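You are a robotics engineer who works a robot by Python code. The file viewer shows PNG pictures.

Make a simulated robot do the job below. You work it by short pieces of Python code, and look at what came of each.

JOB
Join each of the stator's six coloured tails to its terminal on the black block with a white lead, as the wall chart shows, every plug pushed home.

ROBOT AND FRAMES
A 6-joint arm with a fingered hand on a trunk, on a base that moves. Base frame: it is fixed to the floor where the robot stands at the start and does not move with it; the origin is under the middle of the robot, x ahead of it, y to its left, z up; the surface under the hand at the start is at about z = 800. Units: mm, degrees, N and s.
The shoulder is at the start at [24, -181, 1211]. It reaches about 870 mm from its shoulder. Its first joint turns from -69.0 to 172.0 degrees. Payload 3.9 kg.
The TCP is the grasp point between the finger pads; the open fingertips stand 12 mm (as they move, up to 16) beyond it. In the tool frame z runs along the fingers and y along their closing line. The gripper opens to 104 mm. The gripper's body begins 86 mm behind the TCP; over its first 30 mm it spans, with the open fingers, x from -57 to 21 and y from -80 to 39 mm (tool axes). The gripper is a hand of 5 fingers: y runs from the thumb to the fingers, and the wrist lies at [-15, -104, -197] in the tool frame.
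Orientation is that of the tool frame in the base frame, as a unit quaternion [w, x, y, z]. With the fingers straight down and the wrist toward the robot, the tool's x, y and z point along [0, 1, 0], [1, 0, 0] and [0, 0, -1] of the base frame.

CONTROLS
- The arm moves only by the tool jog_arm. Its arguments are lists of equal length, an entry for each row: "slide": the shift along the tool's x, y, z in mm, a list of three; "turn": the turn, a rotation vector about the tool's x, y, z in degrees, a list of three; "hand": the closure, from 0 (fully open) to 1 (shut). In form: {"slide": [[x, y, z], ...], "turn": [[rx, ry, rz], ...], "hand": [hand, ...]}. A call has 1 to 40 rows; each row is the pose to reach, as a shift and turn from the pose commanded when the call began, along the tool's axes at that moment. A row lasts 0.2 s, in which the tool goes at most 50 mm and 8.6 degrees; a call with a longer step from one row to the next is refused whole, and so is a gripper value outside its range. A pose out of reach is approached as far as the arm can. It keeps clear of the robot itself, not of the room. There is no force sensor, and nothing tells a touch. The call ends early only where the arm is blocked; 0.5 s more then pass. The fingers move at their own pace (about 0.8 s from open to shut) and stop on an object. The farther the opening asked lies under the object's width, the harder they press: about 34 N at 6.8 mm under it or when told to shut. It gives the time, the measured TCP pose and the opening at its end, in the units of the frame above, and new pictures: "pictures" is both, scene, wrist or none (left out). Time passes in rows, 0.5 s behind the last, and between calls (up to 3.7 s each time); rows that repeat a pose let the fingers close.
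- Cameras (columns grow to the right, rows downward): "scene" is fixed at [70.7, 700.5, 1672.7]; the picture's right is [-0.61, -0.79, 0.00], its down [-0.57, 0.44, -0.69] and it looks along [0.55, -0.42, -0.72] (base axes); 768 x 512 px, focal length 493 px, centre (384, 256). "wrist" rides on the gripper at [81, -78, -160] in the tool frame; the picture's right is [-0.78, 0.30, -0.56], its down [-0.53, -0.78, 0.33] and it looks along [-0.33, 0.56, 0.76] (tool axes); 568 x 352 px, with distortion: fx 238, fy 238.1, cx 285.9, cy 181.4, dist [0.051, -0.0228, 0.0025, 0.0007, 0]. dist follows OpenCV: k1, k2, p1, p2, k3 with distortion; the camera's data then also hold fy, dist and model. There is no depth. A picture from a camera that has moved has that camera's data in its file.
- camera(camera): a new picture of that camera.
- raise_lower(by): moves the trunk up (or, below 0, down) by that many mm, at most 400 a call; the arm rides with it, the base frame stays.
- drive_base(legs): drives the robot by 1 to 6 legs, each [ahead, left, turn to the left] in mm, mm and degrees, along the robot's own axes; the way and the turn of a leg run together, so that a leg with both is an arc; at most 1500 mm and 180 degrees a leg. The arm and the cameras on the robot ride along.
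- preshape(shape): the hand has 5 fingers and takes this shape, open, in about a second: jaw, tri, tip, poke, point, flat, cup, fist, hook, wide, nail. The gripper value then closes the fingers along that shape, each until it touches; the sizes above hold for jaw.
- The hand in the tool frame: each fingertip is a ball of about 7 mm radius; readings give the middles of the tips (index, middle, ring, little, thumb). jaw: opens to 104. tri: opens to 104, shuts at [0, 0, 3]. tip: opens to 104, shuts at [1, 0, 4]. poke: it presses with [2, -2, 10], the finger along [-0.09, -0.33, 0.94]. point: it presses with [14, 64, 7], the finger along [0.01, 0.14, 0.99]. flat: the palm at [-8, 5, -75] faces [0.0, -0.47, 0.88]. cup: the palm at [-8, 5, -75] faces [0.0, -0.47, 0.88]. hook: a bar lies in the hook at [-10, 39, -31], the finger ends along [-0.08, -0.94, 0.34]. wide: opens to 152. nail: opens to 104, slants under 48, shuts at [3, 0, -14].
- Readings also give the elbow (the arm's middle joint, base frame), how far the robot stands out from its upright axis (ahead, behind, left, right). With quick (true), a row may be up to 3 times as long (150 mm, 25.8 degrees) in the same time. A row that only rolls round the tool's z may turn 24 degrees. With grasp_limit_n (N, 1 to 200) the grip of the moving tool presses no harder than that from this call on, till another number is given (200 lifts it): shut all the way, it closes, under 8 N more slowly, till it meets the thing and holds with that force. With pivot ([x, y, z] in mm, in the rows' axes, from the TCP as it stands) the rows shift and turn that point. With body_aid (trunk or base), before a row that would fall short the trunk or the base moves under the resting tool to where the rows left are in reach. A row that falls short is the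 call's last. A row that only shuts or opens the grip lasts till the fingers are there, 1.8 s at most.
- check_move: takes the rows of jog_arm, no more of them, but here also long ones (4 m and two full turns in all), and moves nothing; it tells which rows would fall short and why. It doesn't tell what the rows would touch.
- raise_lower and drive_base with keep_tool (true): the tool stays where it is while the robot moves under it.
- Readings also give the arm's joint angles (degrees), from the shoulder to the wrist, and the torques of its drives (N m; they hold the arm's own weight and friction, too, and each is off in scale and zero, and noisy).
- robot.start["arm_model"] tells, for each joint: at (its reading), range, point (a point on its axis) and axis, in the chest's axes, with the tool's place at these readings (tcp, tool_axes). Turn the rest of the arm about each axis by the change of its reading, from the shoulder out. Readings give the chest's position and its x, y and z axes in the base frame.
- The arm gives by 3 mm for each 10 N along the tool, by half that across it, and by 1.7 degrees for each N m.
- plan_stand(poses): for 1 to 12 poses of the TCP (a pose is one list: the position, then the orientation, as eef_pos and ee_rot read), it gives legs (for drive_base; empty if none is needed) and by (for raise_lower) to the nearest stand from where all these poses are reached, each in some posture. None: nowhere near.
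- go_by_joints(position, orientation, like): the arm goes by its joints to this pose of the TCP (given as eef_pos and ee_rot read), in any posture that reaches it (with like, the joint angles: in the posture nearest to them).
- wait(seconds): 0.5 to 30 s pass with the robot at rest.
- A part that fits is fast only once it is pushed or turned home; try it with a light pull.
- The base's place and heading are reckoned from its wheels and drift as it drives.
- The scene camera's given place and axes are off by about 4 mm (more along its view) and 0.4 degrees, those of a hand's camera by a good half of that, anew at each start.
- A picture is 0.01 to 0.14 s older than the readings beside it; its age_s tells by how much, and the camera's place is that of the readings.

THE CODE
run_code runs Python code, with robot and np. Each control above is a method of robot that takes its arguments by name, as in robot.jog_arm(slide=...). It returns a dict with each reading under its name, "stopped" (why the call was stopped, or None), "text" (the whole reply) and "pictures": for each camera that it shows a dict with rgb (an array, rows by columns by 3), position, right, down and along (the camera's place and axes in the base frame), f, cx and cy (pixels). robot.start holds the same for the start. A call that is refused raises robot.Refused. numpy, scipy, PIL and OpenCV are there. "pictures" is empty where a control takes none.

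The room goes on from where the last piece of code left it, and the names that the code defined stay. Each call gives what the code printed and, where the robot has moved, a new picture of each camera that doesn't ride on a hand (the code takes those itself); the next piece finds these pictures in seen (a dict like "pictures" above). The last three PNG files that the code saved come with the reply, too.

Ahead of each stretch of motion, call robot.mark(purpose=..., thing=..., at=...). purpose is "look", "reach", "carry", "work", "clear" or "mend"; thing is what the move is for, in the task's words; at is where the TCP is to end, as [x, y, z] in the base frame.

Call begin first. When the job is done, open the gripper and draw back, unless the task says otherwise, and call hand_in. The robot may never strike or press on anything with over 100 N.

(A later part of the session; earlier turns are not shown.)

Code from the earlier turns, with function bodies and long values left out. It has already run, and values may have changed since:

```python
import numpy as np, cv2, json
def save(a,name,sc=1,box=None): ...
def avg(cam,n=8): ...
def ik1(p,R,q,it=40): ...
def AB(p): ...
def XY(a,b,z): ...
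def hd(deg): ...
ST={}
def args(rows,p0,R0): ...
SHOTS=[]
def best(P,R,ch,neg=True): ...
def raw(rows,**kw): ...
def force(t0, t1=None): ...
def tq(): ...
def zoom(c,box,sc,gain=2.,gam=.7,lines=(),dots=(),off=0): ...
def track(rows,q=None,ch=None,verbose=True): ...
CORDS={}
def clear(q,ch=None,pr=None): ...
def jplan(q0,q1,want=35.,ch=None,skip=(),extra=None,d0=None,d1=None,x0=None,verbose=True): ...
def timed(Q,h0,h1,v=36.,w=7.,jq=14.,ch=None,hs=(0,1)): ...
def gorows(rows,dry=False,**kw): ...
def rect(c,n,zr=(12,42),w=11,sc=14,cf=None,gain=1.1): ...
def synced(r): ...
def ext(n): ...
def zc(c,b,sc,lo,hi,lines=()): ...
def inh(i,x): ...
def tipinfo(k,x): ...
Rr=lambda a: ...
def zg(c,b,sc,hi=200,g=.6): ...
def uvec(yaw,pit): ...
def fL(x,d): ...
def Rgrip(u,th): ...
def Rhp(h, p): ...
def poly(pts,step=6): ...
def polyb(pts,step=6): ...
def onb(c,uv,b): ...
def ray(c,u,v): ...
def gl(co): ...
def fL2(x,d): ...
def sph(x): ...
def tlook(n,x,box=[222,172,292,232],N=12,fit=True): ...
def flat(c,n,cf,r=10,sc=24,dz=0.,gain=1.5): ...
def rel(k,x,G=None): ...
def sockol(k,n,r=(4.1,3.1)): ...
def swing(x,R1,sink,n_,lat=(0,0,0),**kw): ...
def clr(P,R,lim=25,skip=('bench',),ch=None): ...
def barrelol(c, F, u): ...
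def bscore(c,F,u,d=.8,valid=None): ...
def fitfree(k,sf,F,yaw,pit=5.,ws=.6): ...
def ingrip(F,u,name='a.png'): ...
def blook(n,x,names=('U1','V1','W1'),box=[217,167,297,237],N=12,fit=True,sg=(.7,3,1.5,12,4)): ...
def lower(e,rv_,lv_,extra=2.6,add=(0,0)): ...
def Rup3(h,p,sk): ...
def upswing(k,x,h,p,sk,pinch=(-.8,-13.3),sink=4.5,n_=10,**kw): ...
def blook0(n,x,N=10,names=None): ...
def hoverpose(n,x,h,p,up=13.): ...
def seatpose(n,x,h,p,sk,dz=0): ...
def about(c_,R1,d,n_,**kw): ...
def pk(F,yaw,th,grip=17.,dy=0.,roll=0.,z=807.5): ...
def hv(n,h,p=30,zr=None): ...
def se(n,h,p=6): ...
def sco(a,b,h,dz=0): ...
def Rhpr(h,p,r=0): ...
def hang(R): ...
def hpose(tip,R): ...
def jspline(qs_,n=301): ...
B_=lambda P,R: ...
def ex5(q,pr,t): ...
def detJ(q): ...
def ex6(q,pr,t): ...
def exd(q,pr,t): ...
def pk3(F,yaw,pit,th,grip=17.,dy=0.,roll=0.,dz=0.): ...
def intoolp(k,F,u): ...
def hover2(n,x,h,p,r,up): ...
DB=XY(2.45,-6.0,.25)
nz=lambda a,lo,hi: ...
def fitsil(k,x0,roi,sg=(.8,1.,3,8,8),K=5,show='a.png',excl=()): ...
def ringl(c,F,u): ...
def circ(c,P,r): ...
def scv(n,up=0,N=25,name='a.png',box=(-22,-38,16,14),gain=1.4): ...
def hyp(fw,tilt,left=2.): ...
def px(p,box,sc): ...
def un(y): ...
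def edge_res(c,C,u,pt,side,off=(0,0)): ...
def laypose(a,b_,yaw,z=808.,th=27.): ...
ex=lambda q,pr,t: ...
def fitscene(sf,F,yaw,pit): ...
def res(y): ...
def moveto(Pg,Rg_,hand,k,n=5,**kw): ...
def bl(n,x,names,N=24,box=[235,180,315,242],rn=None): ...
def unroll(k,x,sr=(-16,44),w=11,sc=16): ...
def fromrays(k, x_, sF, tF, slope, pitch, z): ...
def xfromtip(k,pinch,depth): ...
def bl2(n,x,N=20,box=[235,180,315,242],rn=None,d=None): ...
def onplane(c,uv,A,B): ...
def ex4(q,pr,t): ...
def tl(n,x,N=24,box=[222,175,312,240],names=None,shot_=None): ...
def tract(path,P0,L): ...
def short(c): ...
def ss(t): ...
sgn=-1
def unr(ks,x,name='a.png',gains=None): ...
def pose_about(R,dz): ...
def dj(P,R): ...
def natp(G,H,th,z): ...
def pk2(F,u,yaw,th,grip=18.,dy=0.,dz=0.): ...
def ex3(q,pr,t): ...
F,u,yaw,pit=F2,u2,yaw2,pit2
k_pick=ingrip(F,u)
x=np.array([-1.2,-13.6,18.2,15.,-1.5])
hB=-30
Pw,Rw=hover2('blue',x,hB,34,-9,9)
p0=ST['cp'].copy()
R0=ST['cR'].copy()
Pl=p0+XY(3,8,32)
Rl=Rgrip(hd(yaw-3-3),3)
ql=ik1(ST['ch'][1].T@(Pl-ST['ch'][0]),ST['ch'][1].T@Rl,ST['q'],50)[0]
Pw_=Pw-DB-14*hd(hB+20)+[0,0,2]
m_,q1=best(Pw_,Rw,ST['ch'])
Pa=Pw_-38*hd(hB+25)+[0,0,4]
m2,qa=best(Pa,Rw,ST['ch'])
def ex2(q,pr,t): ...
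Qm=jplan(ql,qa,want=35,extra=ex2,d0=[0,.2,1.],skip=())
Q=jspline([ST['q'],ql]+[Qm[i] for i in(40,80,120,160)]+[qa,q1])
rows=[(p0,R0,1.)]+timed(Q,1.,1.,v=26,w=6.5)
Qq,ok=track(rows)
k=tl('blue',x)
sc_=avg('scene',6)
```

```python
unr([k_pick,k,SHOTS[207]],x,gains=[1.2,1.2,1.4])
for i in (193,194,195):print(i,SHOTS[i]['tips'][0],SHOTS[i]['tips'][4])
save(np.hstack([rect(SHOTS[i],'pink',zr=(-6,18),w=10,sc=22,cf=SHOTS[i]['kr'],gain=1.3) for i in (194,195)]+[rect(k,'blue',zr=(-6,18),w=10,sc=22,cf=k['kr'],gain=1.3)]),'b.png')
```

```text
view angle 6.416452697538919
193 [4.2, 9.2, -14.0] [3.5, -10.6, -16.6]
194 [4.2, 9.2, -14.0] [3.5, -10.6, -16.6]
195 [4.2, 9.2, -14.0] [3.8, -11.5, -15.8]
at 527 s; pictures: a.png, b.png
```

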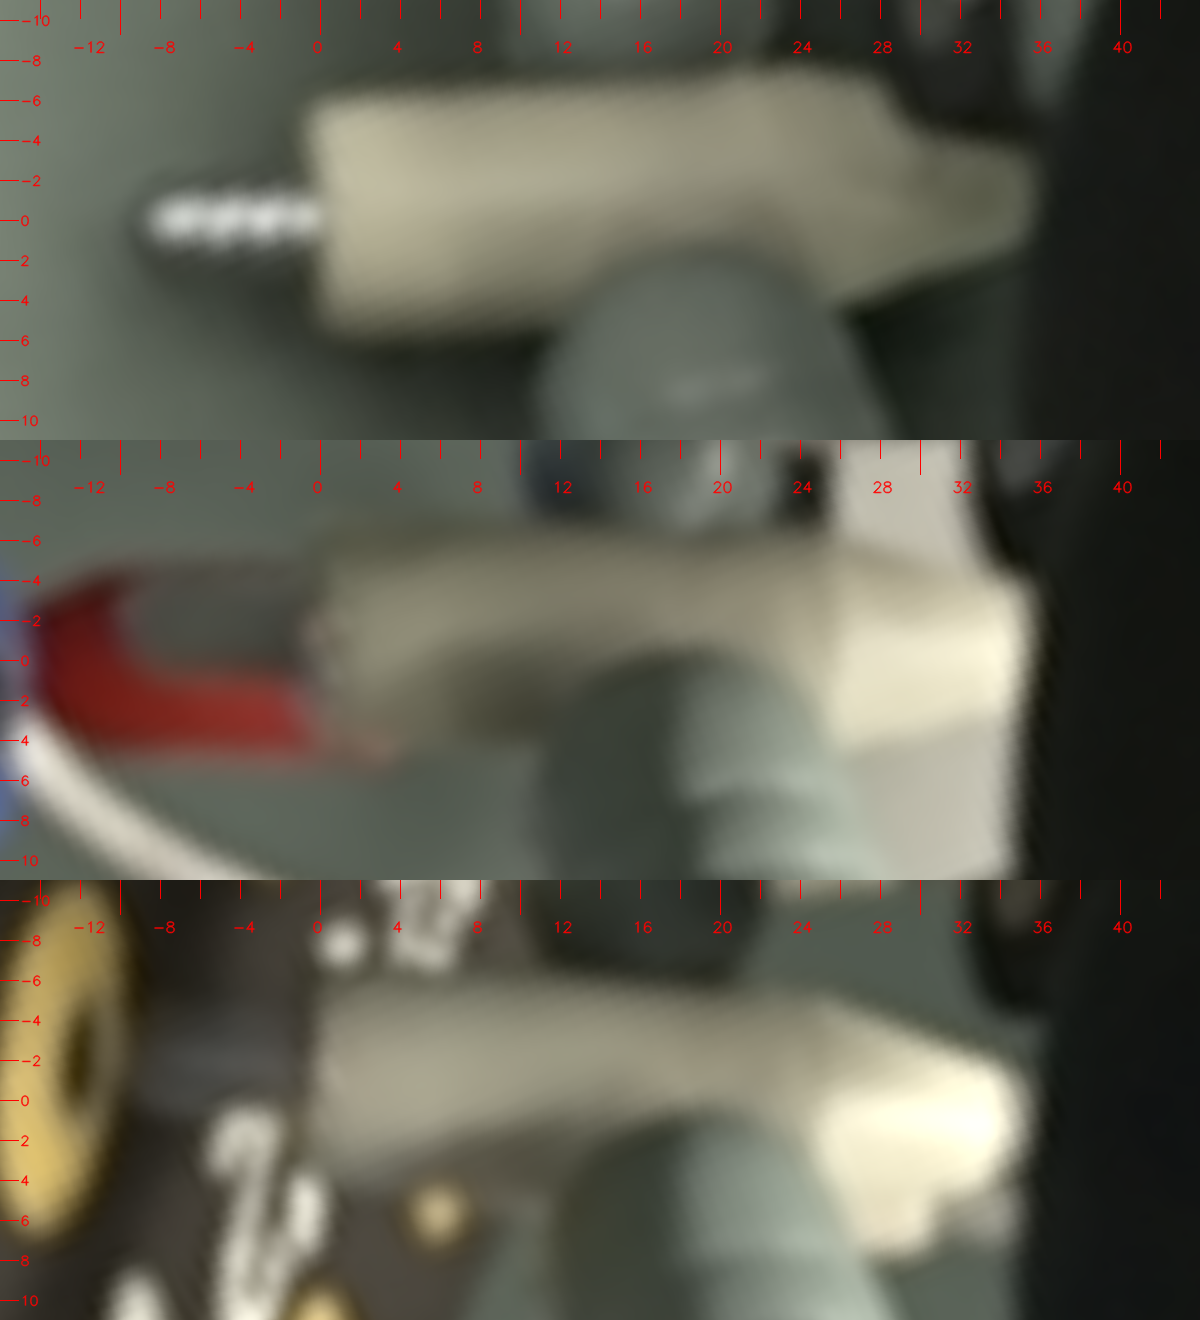

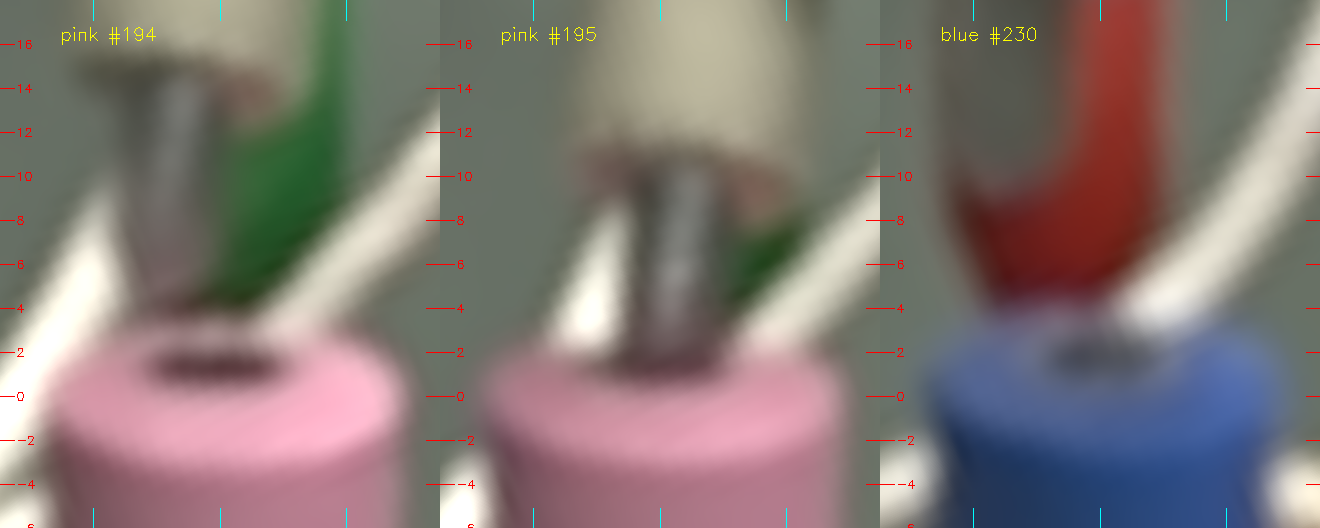

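```python
x1=fromrays(k,x,0.,-1.6,.037,13.5,-13.5);print(x1)
ZR=1.4
rv_,lv_,e=rel(k,x1)
robot.mark(purpose='carry',thing='free plug of the last white lead into the blue tail',at=[float(v) for v in ST['cp']-e[0]*rv_-e[1]*lv_-[0,0,e[2]]])
lower(e,rv_,lv_,extra=-3.2,add=(0,0))
k=tl('blue',x1)
save(rect(k,'blue',zr=(-6,22),w=12,sc=26,cf=k['kr'],gain=1.4),'b.png')
```

```text
[ -0.1 -13.5  18.2  13.5   0.1]
tip-lip ray,left,z [-14.    3.9  12.9] slope 0.36 | if on the lip: ray 29.0 left 4.8
t 527.6 stopped None pos [711.8, 297.9, 1009.4] AB [ 760.8  128.8 1009.4] gap 5.2 tips [3.9, 8.5, -12.9] [2.8, -10.4, -16.0] 
  q [16.8, 19.8, 0.0, 117.4, -10.1, -81.2, -43.2] tq [9.11, 6.65, 0.54, 5.55, -0.93, 1.1, 0.04] chest [74.5, 88.3, 1238.0]
  miss [-1.2 -1.2  1.3] [ 0.1 -0.3 -0.1]
[-0.2  1.1 -0.1]
reg [ 2.6 -5.9  1.3] [ 0.1 -0.   0.2  7.6]
# 231 axis at x=3 [  3.   -3.7 -24.4] tips [3.9, 8.5, -12.9] [2.8, -10.4, -16.0] pinch h 37.2 rigid-cmd [-1.4 -0.8  1.3]
tip-lip ray,left,z [ 0.2 -0.3  3.3] slope 0.33 | if on the lip: ray 11.4 left -0.3
at 528 s; pictures: scene, a.png, b.png
```

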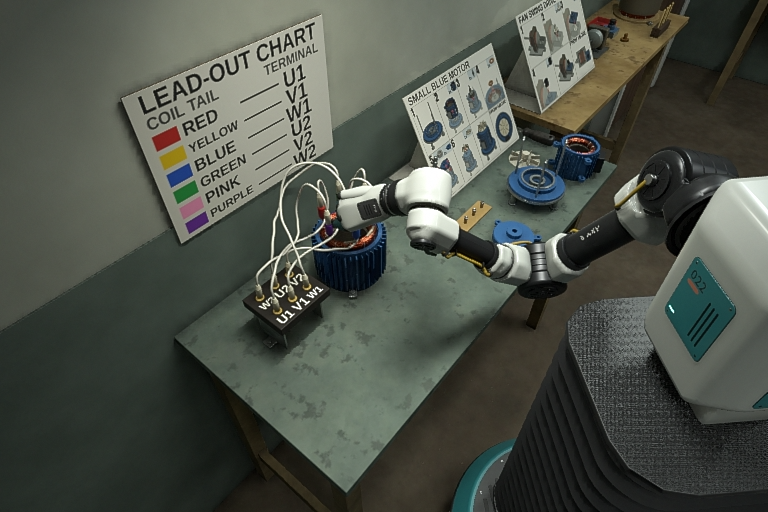

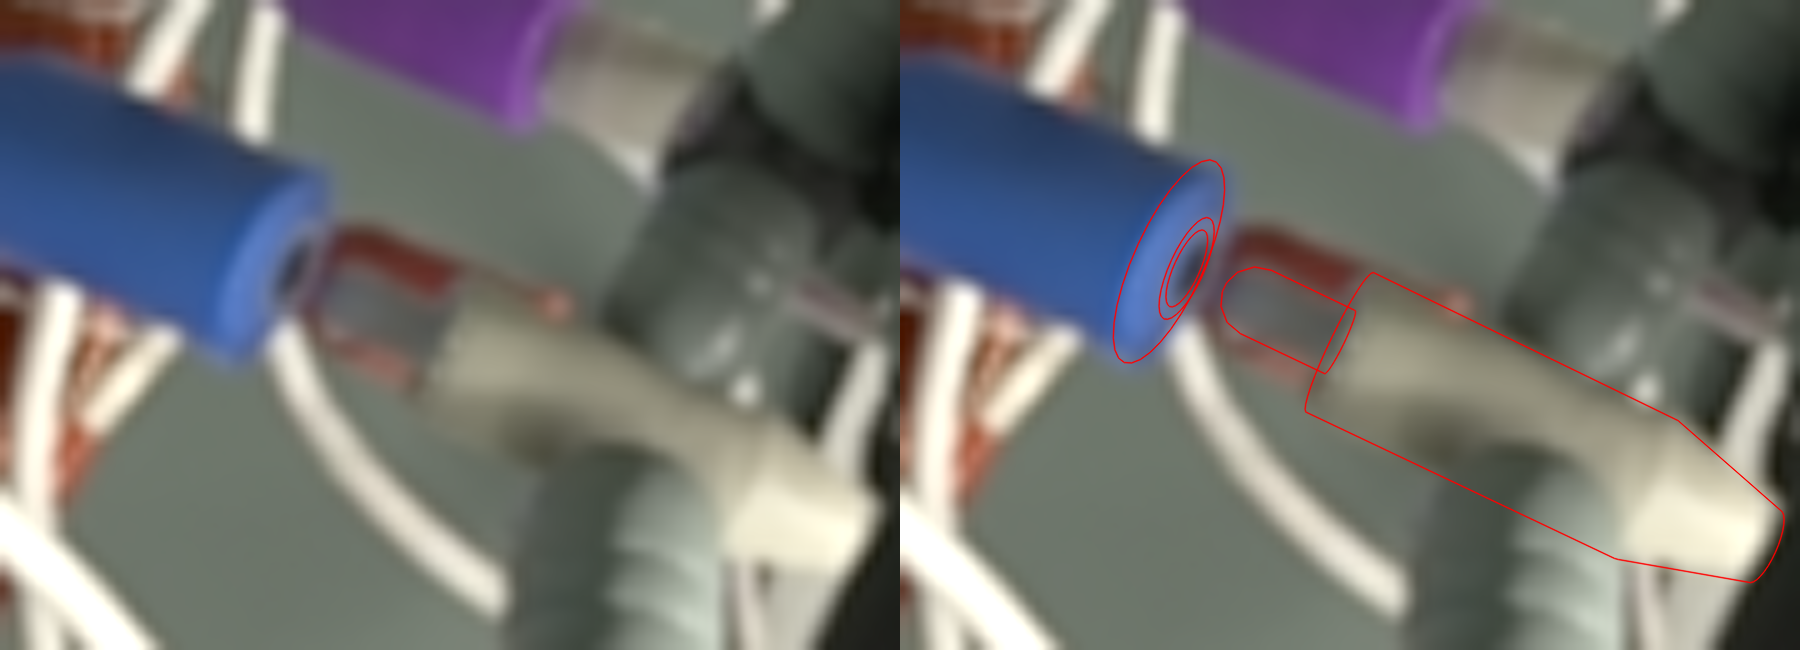

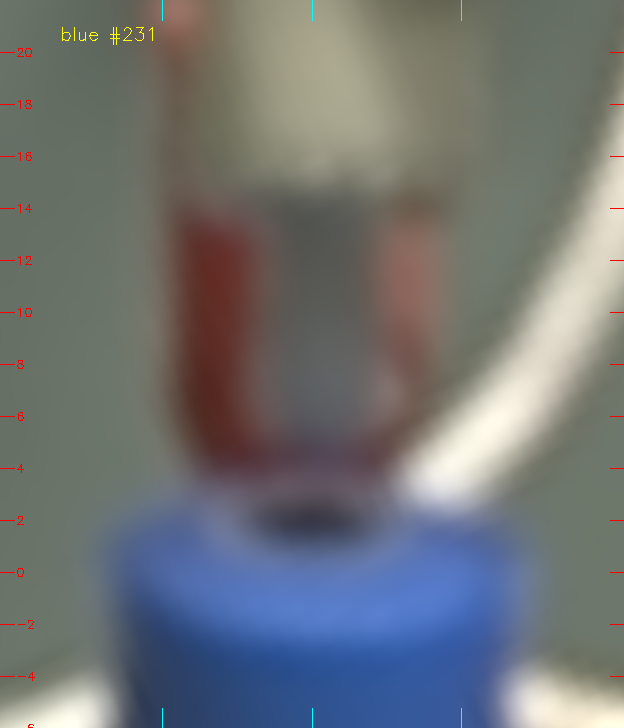

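```python
rv_,lv_,e=rel(k,x1);e[2]=3.0
lower(e,rv_,lv_,extra=2.4,add=(0.2,0))
k=tl('blue',x1)
save(np.hstack([rect(s_,'blue',zr=(-6,22),w=12,sc=26,cf=s_['kr'],gain=1.4) for s_ in (SHOTS[231],k)]),'b.png')
unr([SHOTS[231],k],x1,name='c.png',gains=[1.3,1.3])
```

```text
tip-lip ray,left,z [ 0.2 -0.3  3.3] slope 0.33 | if on the lip: ray 11.4 left -0.3
t 528.7 stopped None pos [712.3, 298.0, 1004.2] AB [ 761.3  128.8 1004.2] gap 5.2 tips [3.9, 8.5, -12.9] [2.8, -10.4, -16.0] 
  q [16.1, 19.8, 0.0, 117.0, -10.3, -80.1, -42.8] tq [7.24, 6.05, 0.78, 4.57, -0.42, 0.38, 0.12] chest [74.3, 88.4, 1238.1]
  miss [-0.6 -1.3  1.5] [ 0.  -0.6  0. ]
[1.5 1.6 3.1]
reg [ 2.9 -5.9  1.5] [ 0.1 -0.   0.1  7.6]
# 232 axis at x=3 [  3.   -3.9 -24.7] tips [3.9, 8.5, -12.9] [2.8, -10.4, -16.0] pinch h 32.2 rigid-cmd [-1.4 -0.8  1.3]
tip-lip ray,left,z [ 0.6 -0.2 -1.9] slope 0.3 | if on the lip: ray -5.8 left -0.2
view angle 7.0982829553459
at 529 s; pictures: scene, a.png, b.png, c.png
```

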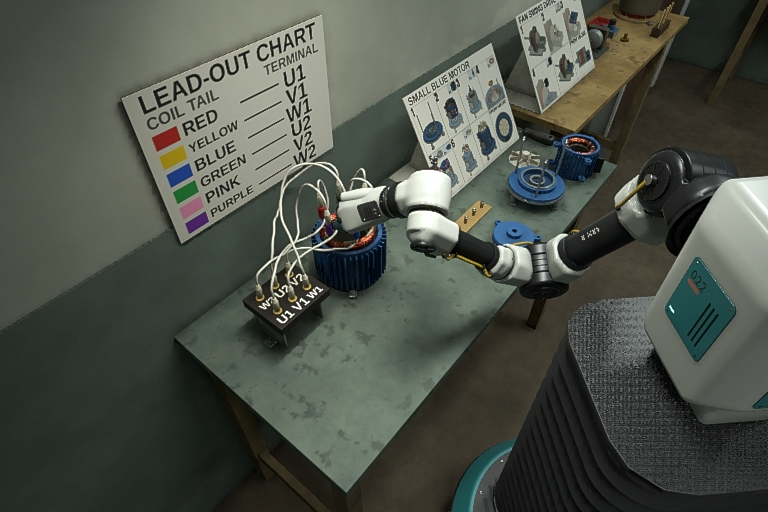

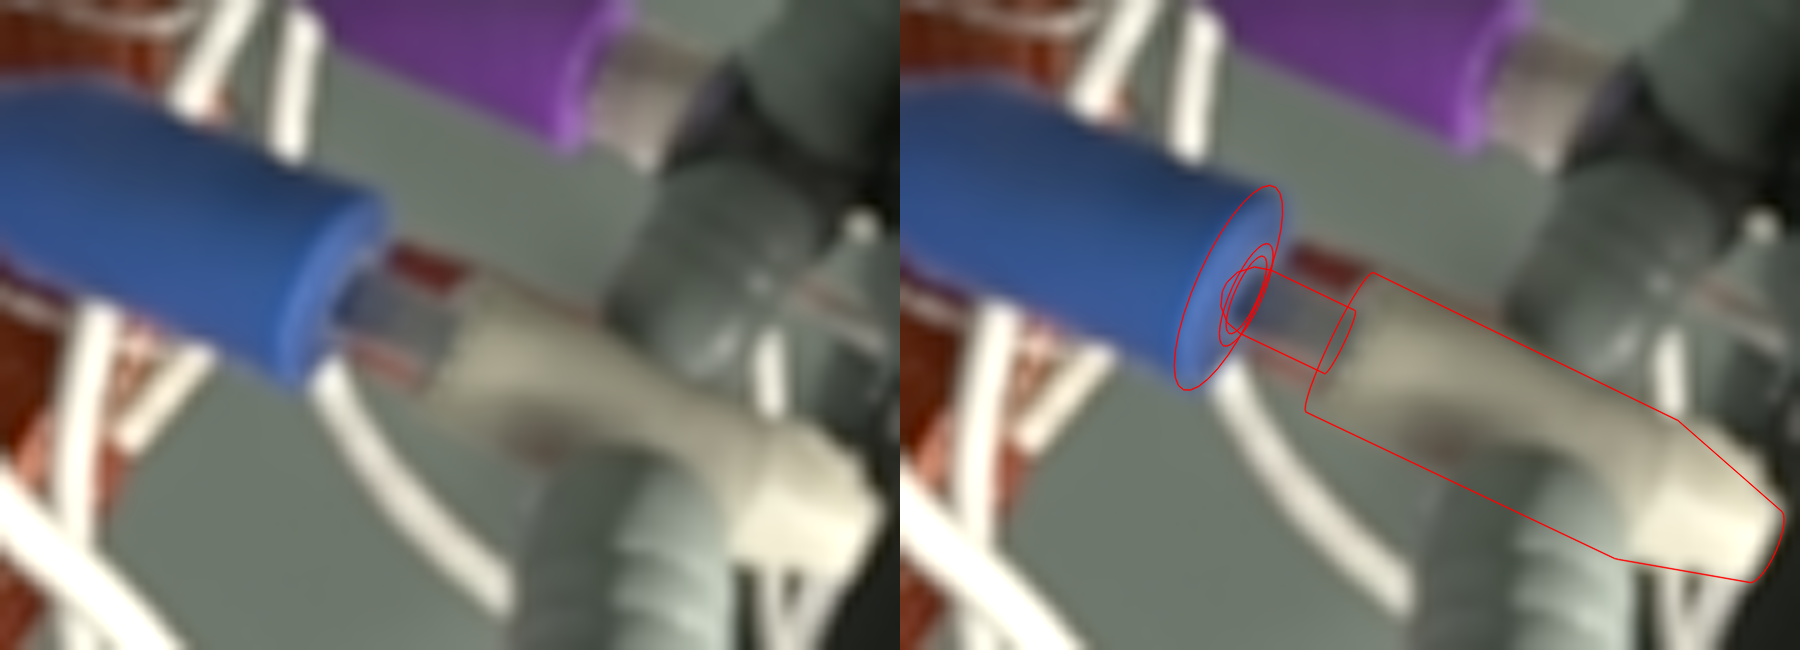

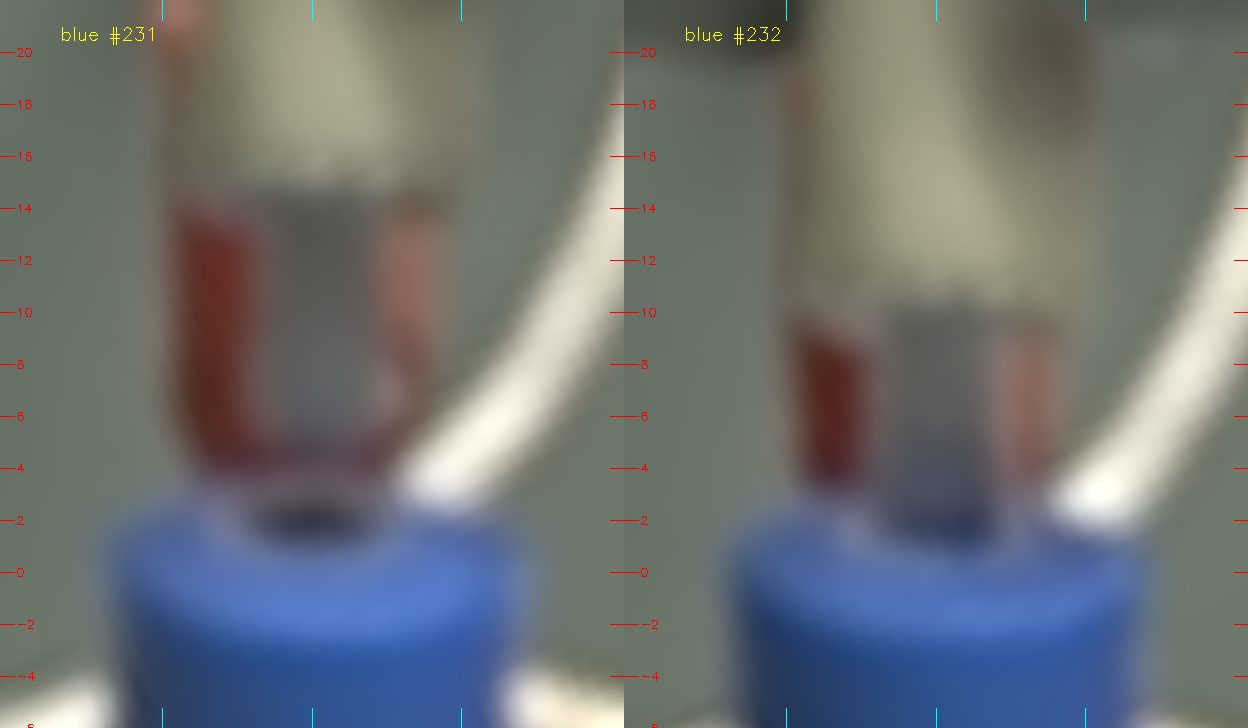

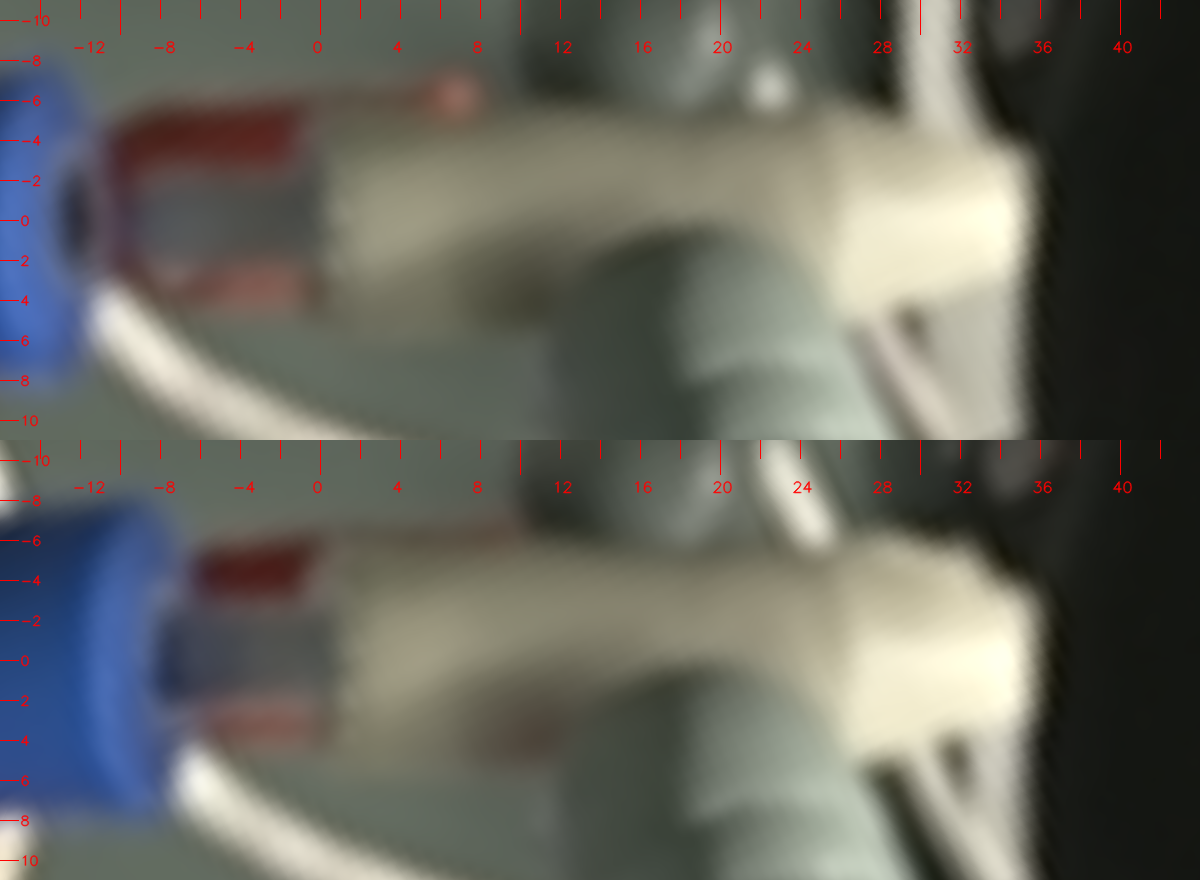

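```python
ZR=1.9
xt=xfromtip(k,(-.3,-13.5),1.4);print(xt)
P,R=seatpose('blue',np.r_[-.3,-13.5,xt[2],19,-3],hB,19,-3,0);print(short(clr(P,R,lim=20)),dj(P-DB,R))
robot.mark(purpose='work',thing='push the plug home in the blue tail',at=[float(v) for v in P-DB])
upswing(k,xt,hB,19,-3,pinch=(-.3,-13.5),sink=3,n_=6)
k=tl('blue',xt)
save(np.hstack([rect(k,m,zr=(-6,46),w=12,sc=18,cf=k['kr'],gain=1.3) for m in('blue','purple','pink')]),'b.png')
```

```text
[ -0.3 -13.5  17.5  11.3   0.1]
(23, 'blue:14ttip plug pink:19tIP') (21, -0.61)
lateral [-1.9  2.8 -0. ]
rows 6 err 0 maxstep 5.6 margin 28.0 body 14.4 5 min|q6| 58.0 minq4 113.0 end [  8.5  11.2 112.5 -36.6 -57.5 -32.8]
  near: {}
t 530.3 stopped None pos [702.3, 296.2, 1008.2] AB [ 751.2  129.3 1008.2] gap 5.1 tips [2.9, 9.8, -13.3] [2.8, -10.4, -16.0] 
  q [8.1, 11.3, 0.0, 114.2, -36.0, -58.5, -33.7] tq [6.38, 3.64, 0.76, 4.97, -0.33, 0.65, 0.17] chest [75.5, 87.2, 1238.8]
  miss [-1.6 -1.4  3.1] [-0.1  0.1  0.2]
[ 9.  -0.9  2.3]
reg [ 0.2 -5.   0.2] [ 0.1 -0.1 -0.1  7.8]
# 233 axis at x=3 [  3.    1.3 -11. ] tips [2.9, 9.8, -13.3] [2.8, -10.4, -16.0] pinch h 24.3 rigid-cmd [-1.4 -1.2  2.8]
tip-lip ray,left,z [-5.3  2.  -3.7] slope -0.03 | if on the lip: ray 146.2 left 3.7
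at 530 s; pictures: scene, a.png, b.png
```

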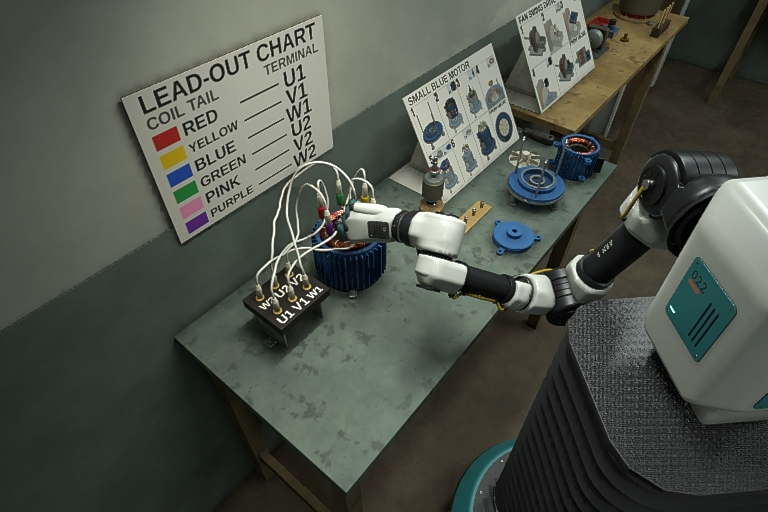

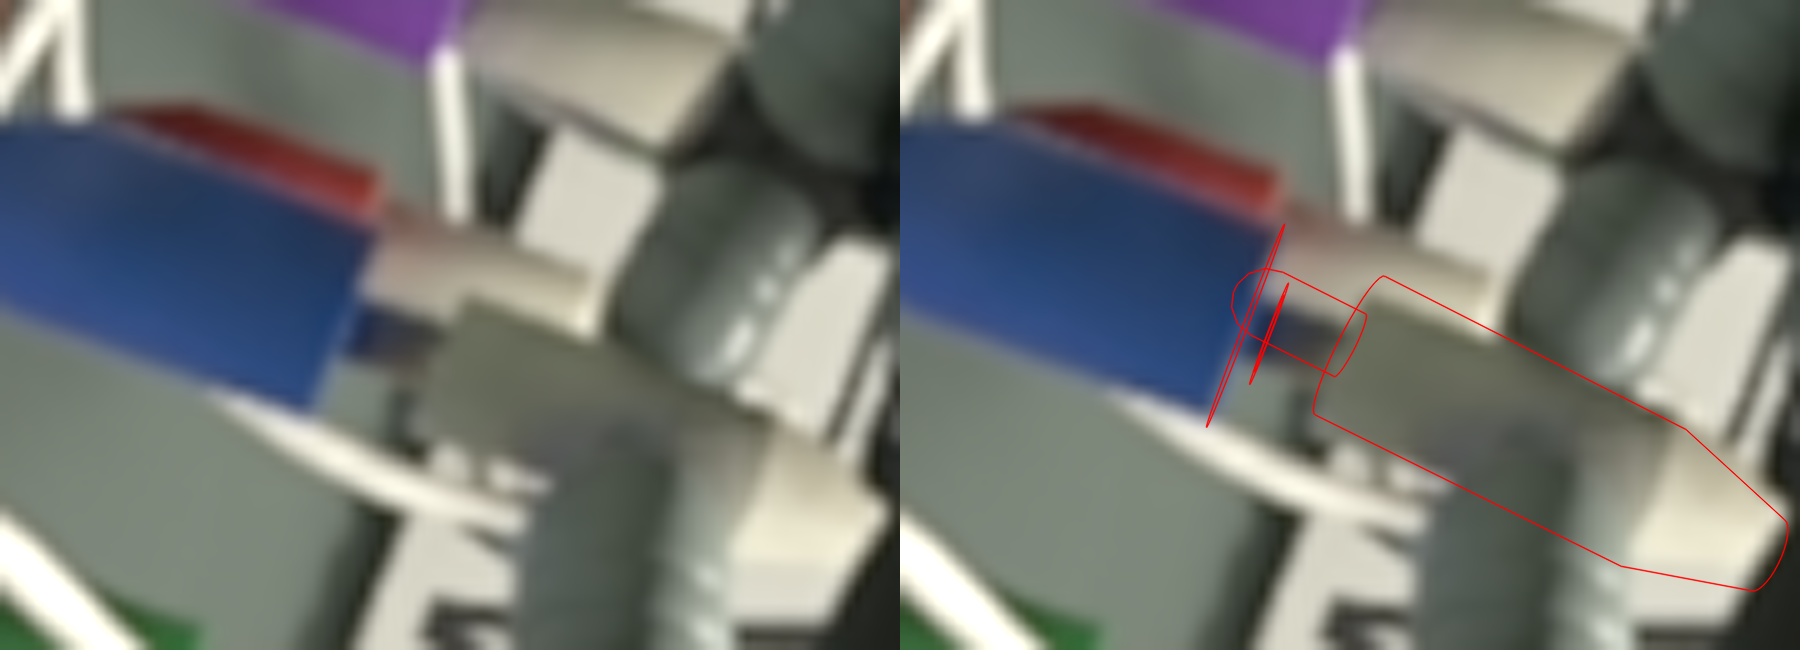

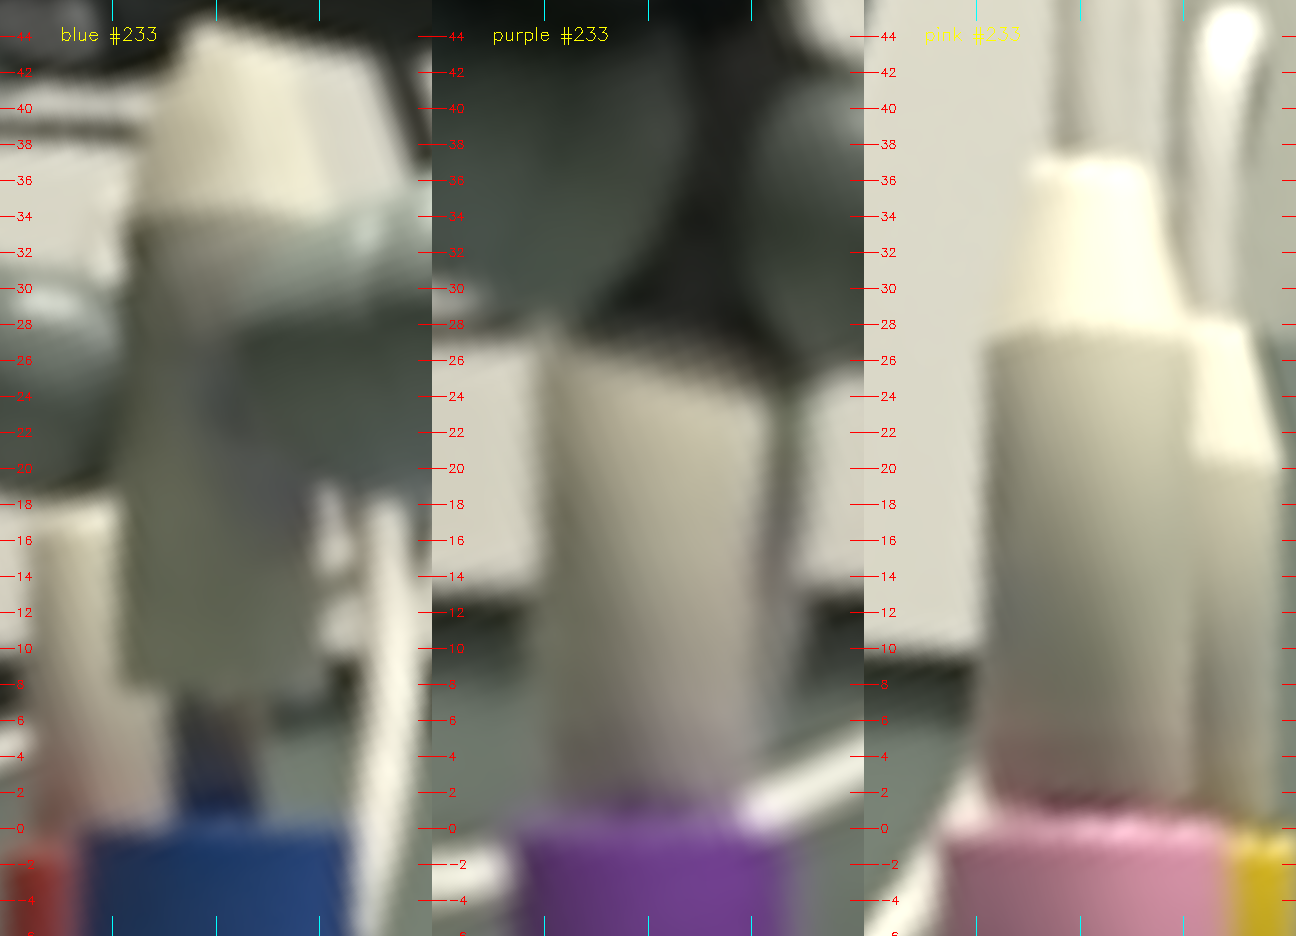

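```python
rv_,lv_,e=rel(k,xt)
p0=ST['cp'].copy();L_=3.1*rv_-.2*lv_;print(AB(L_))
raw([(p0+L_*a_+[0,0,-11.5*t_],None,1.) for a_,t_ in((.5,.04),(.9,.2),(1,.45),(1,.7),(1,.89),(1,1))],grasp_limit_n=25);print(force(ST['t0']))
k=tl('blue',xt)
save(np.hstack([rect(k,m,zr=(-6,46),w=12,sc=18,cf=k['kr'],gain=1.3) for m in('blue','purple','pink')]),'b.png')
```

```text
tip-lip ray,left,z [-5.3  2.  -3.7] slope -0.03 | if on the lip: ray 146.2 left 3.7
[ 3.1 -0.5  0. ]
t 531.9 stopped None pos [703.7, 296.1, 1000.6] AB [ 752.5  128.9 1000.6] gap 5.1 tips [3.9, 8.1, -13.6] [1.0, -10.4, -15.7] 
  q [7.3, 11.9, 0.0, 112.7, -36.8, -56.5, -31.3] tq [3.08, 2.94, 0.99, 2.47, 0.58, -0.46, 0.23] chest [73.8, 88.5, 1238.5]
  miss [-3.3 -1.7  7. ] [ 0.3 -0.2  0.4]
[8.5 0.9 8.4]
reg [ 1.5 -4.3 -0.5] [ 0.1 -0.1 -0.1  7.7]
# 234 axis at x=3 [  3.    0.3 -13.2] tips [3.9, 8.1, -13.6] [1.0, -10.4, -15.7] pinch h 16.8 rigid-cmd [-3.4 -1.4  6.7]
tip-lip ray,left,z [ -2.8   2.3 -11.9] slope -0.08 | if on the lip: ray 381.7 left 7.1
at 532 s; pictures: scene, a.png, b.png
```

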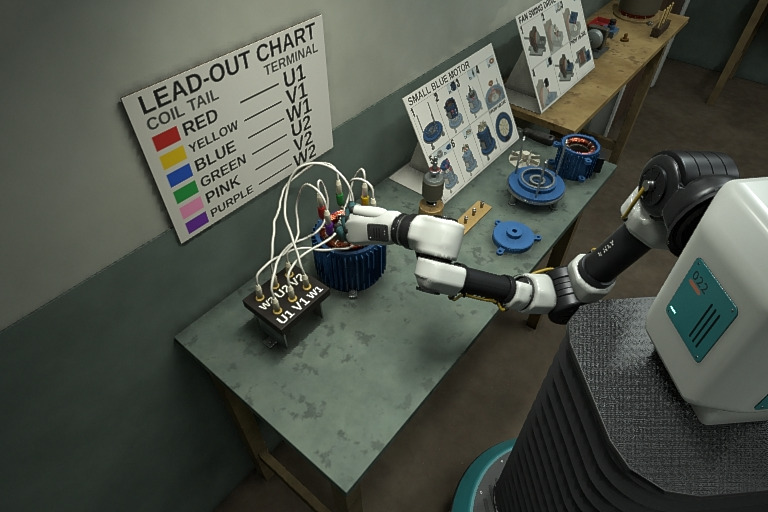

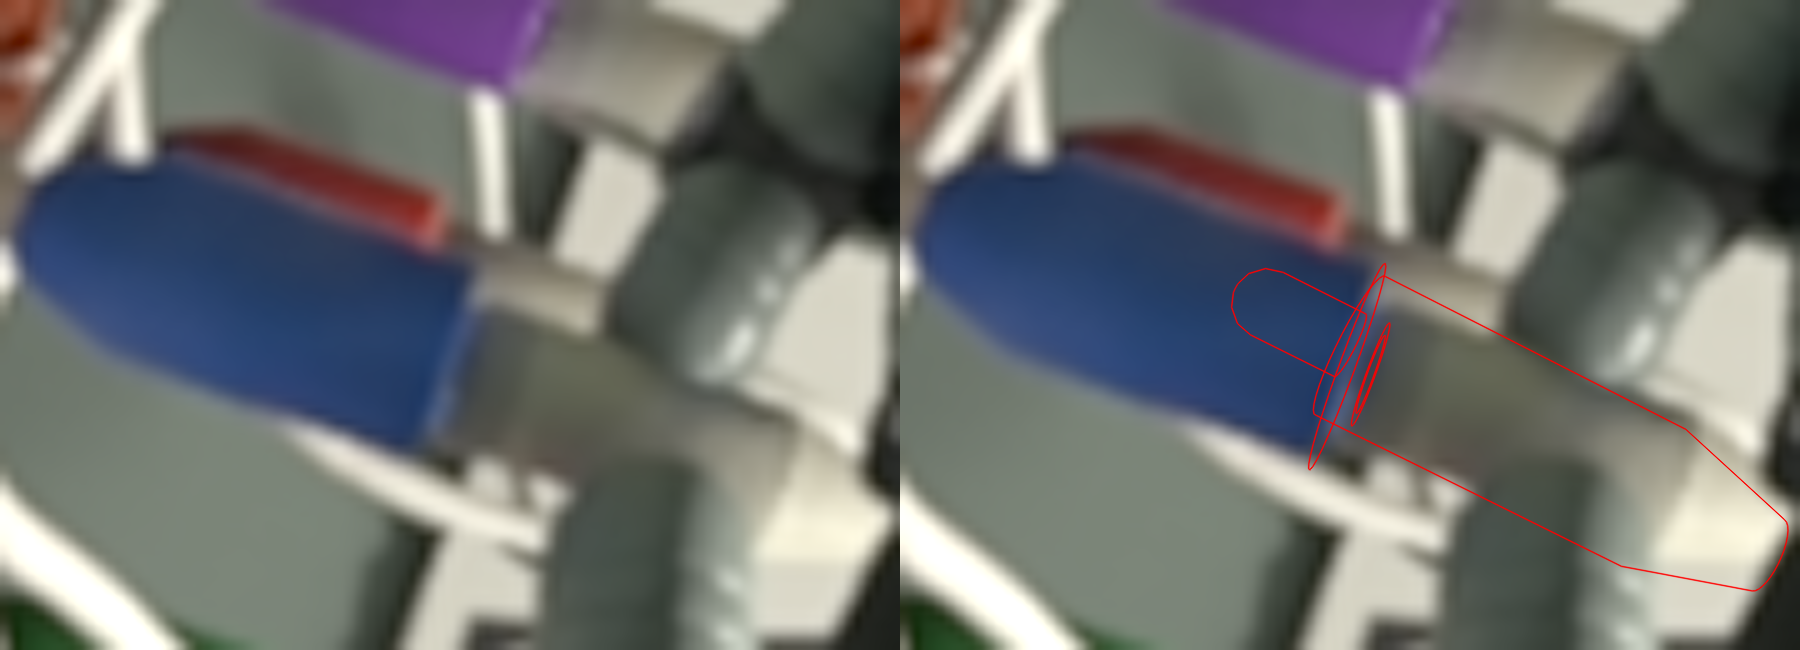

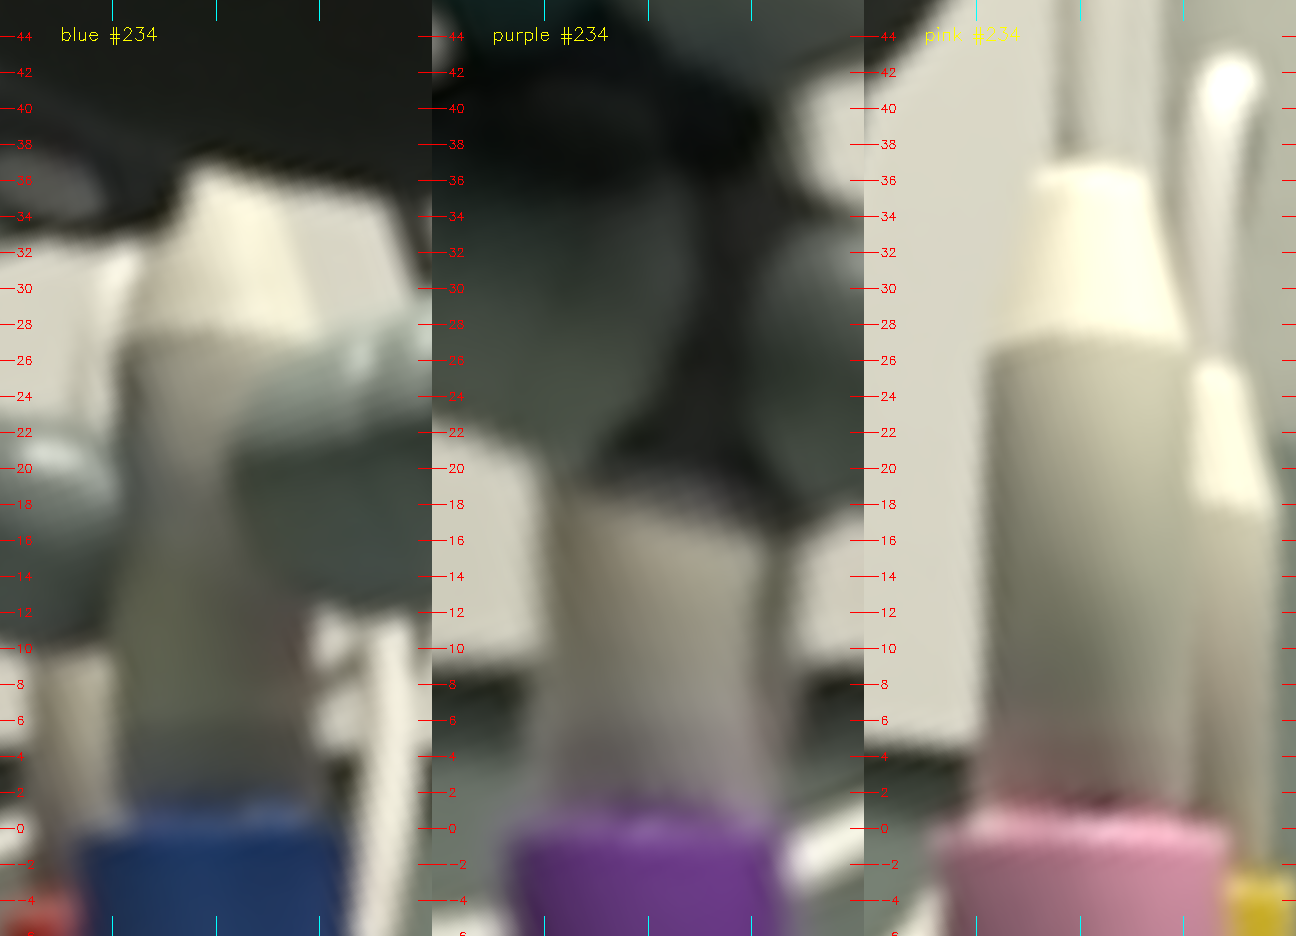

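```python
k234=k
p0=ST['cp'].copy();pa=k['p']+XY(2.0,1.2,0)
rows=[(p0+[0,0,-1.4],None,1.),(p0+[0,0,-2.2],None,1.),(p0+[0,0,-2.2],None,1.),(p0+(pa-p0)*.4,None,1.),(pa,None,1.),(pa+[0,0,2.6],None,1.),(pa+[0,0,4.3],None,1.)]
robot.mark(purpose='work',thing='last push and light pull on the plug in the blue tail',at=[float(v) for v in rows[-1][0]])
raw(rows);print(force(ST['t0']))
k=tl('blue',xt)
save(np.hstack([rect(k,m,zr=(-6,46),w=12,sc=18,cf=k['kr'],gain=1.3) for m in('blue','purple','pink')]),'b.png')
```

```text
t 533.5 stopped None pos [704.9, 295.7, 1002.3] AB [ 753.6  128.2 1002.3] gap 4.6 tips [3.4, 8.4, -13.5] [3.6, -10.9, -16.1] 
  q [7.7, 11.6, 0.0, 113.4, -36.1, -57.8, -32.8] tq [11.05, 6.06, 0.71, 8.47, -1.75, 1.89, -0.08] chest [75.5, 89.1, 1237.7]
  miss [-0.7 -1.6 -2.4] [-0.1  0.3  0.3]
[ 7.6 -0.8 -6.2]
reg [ 0.7 -4.6 -0. ] [ 0.1 -0.1 -0.1  7.7]
# 235 axis at x=3 [  3.    0.4 -13.8] tips [3.4, 8.4, -13.5] [3.6, -10.9, -16.1] pinch h 19.3 rigid-cmd [-0.8 -1.2 -2.4]
tip-lip ray,left,z [-2.6  1.8 -9.6] slope -0.06 | if on the lip: ray 438.4 left 6.3
at 534 s; pictures: scene, a.png, b.png
```

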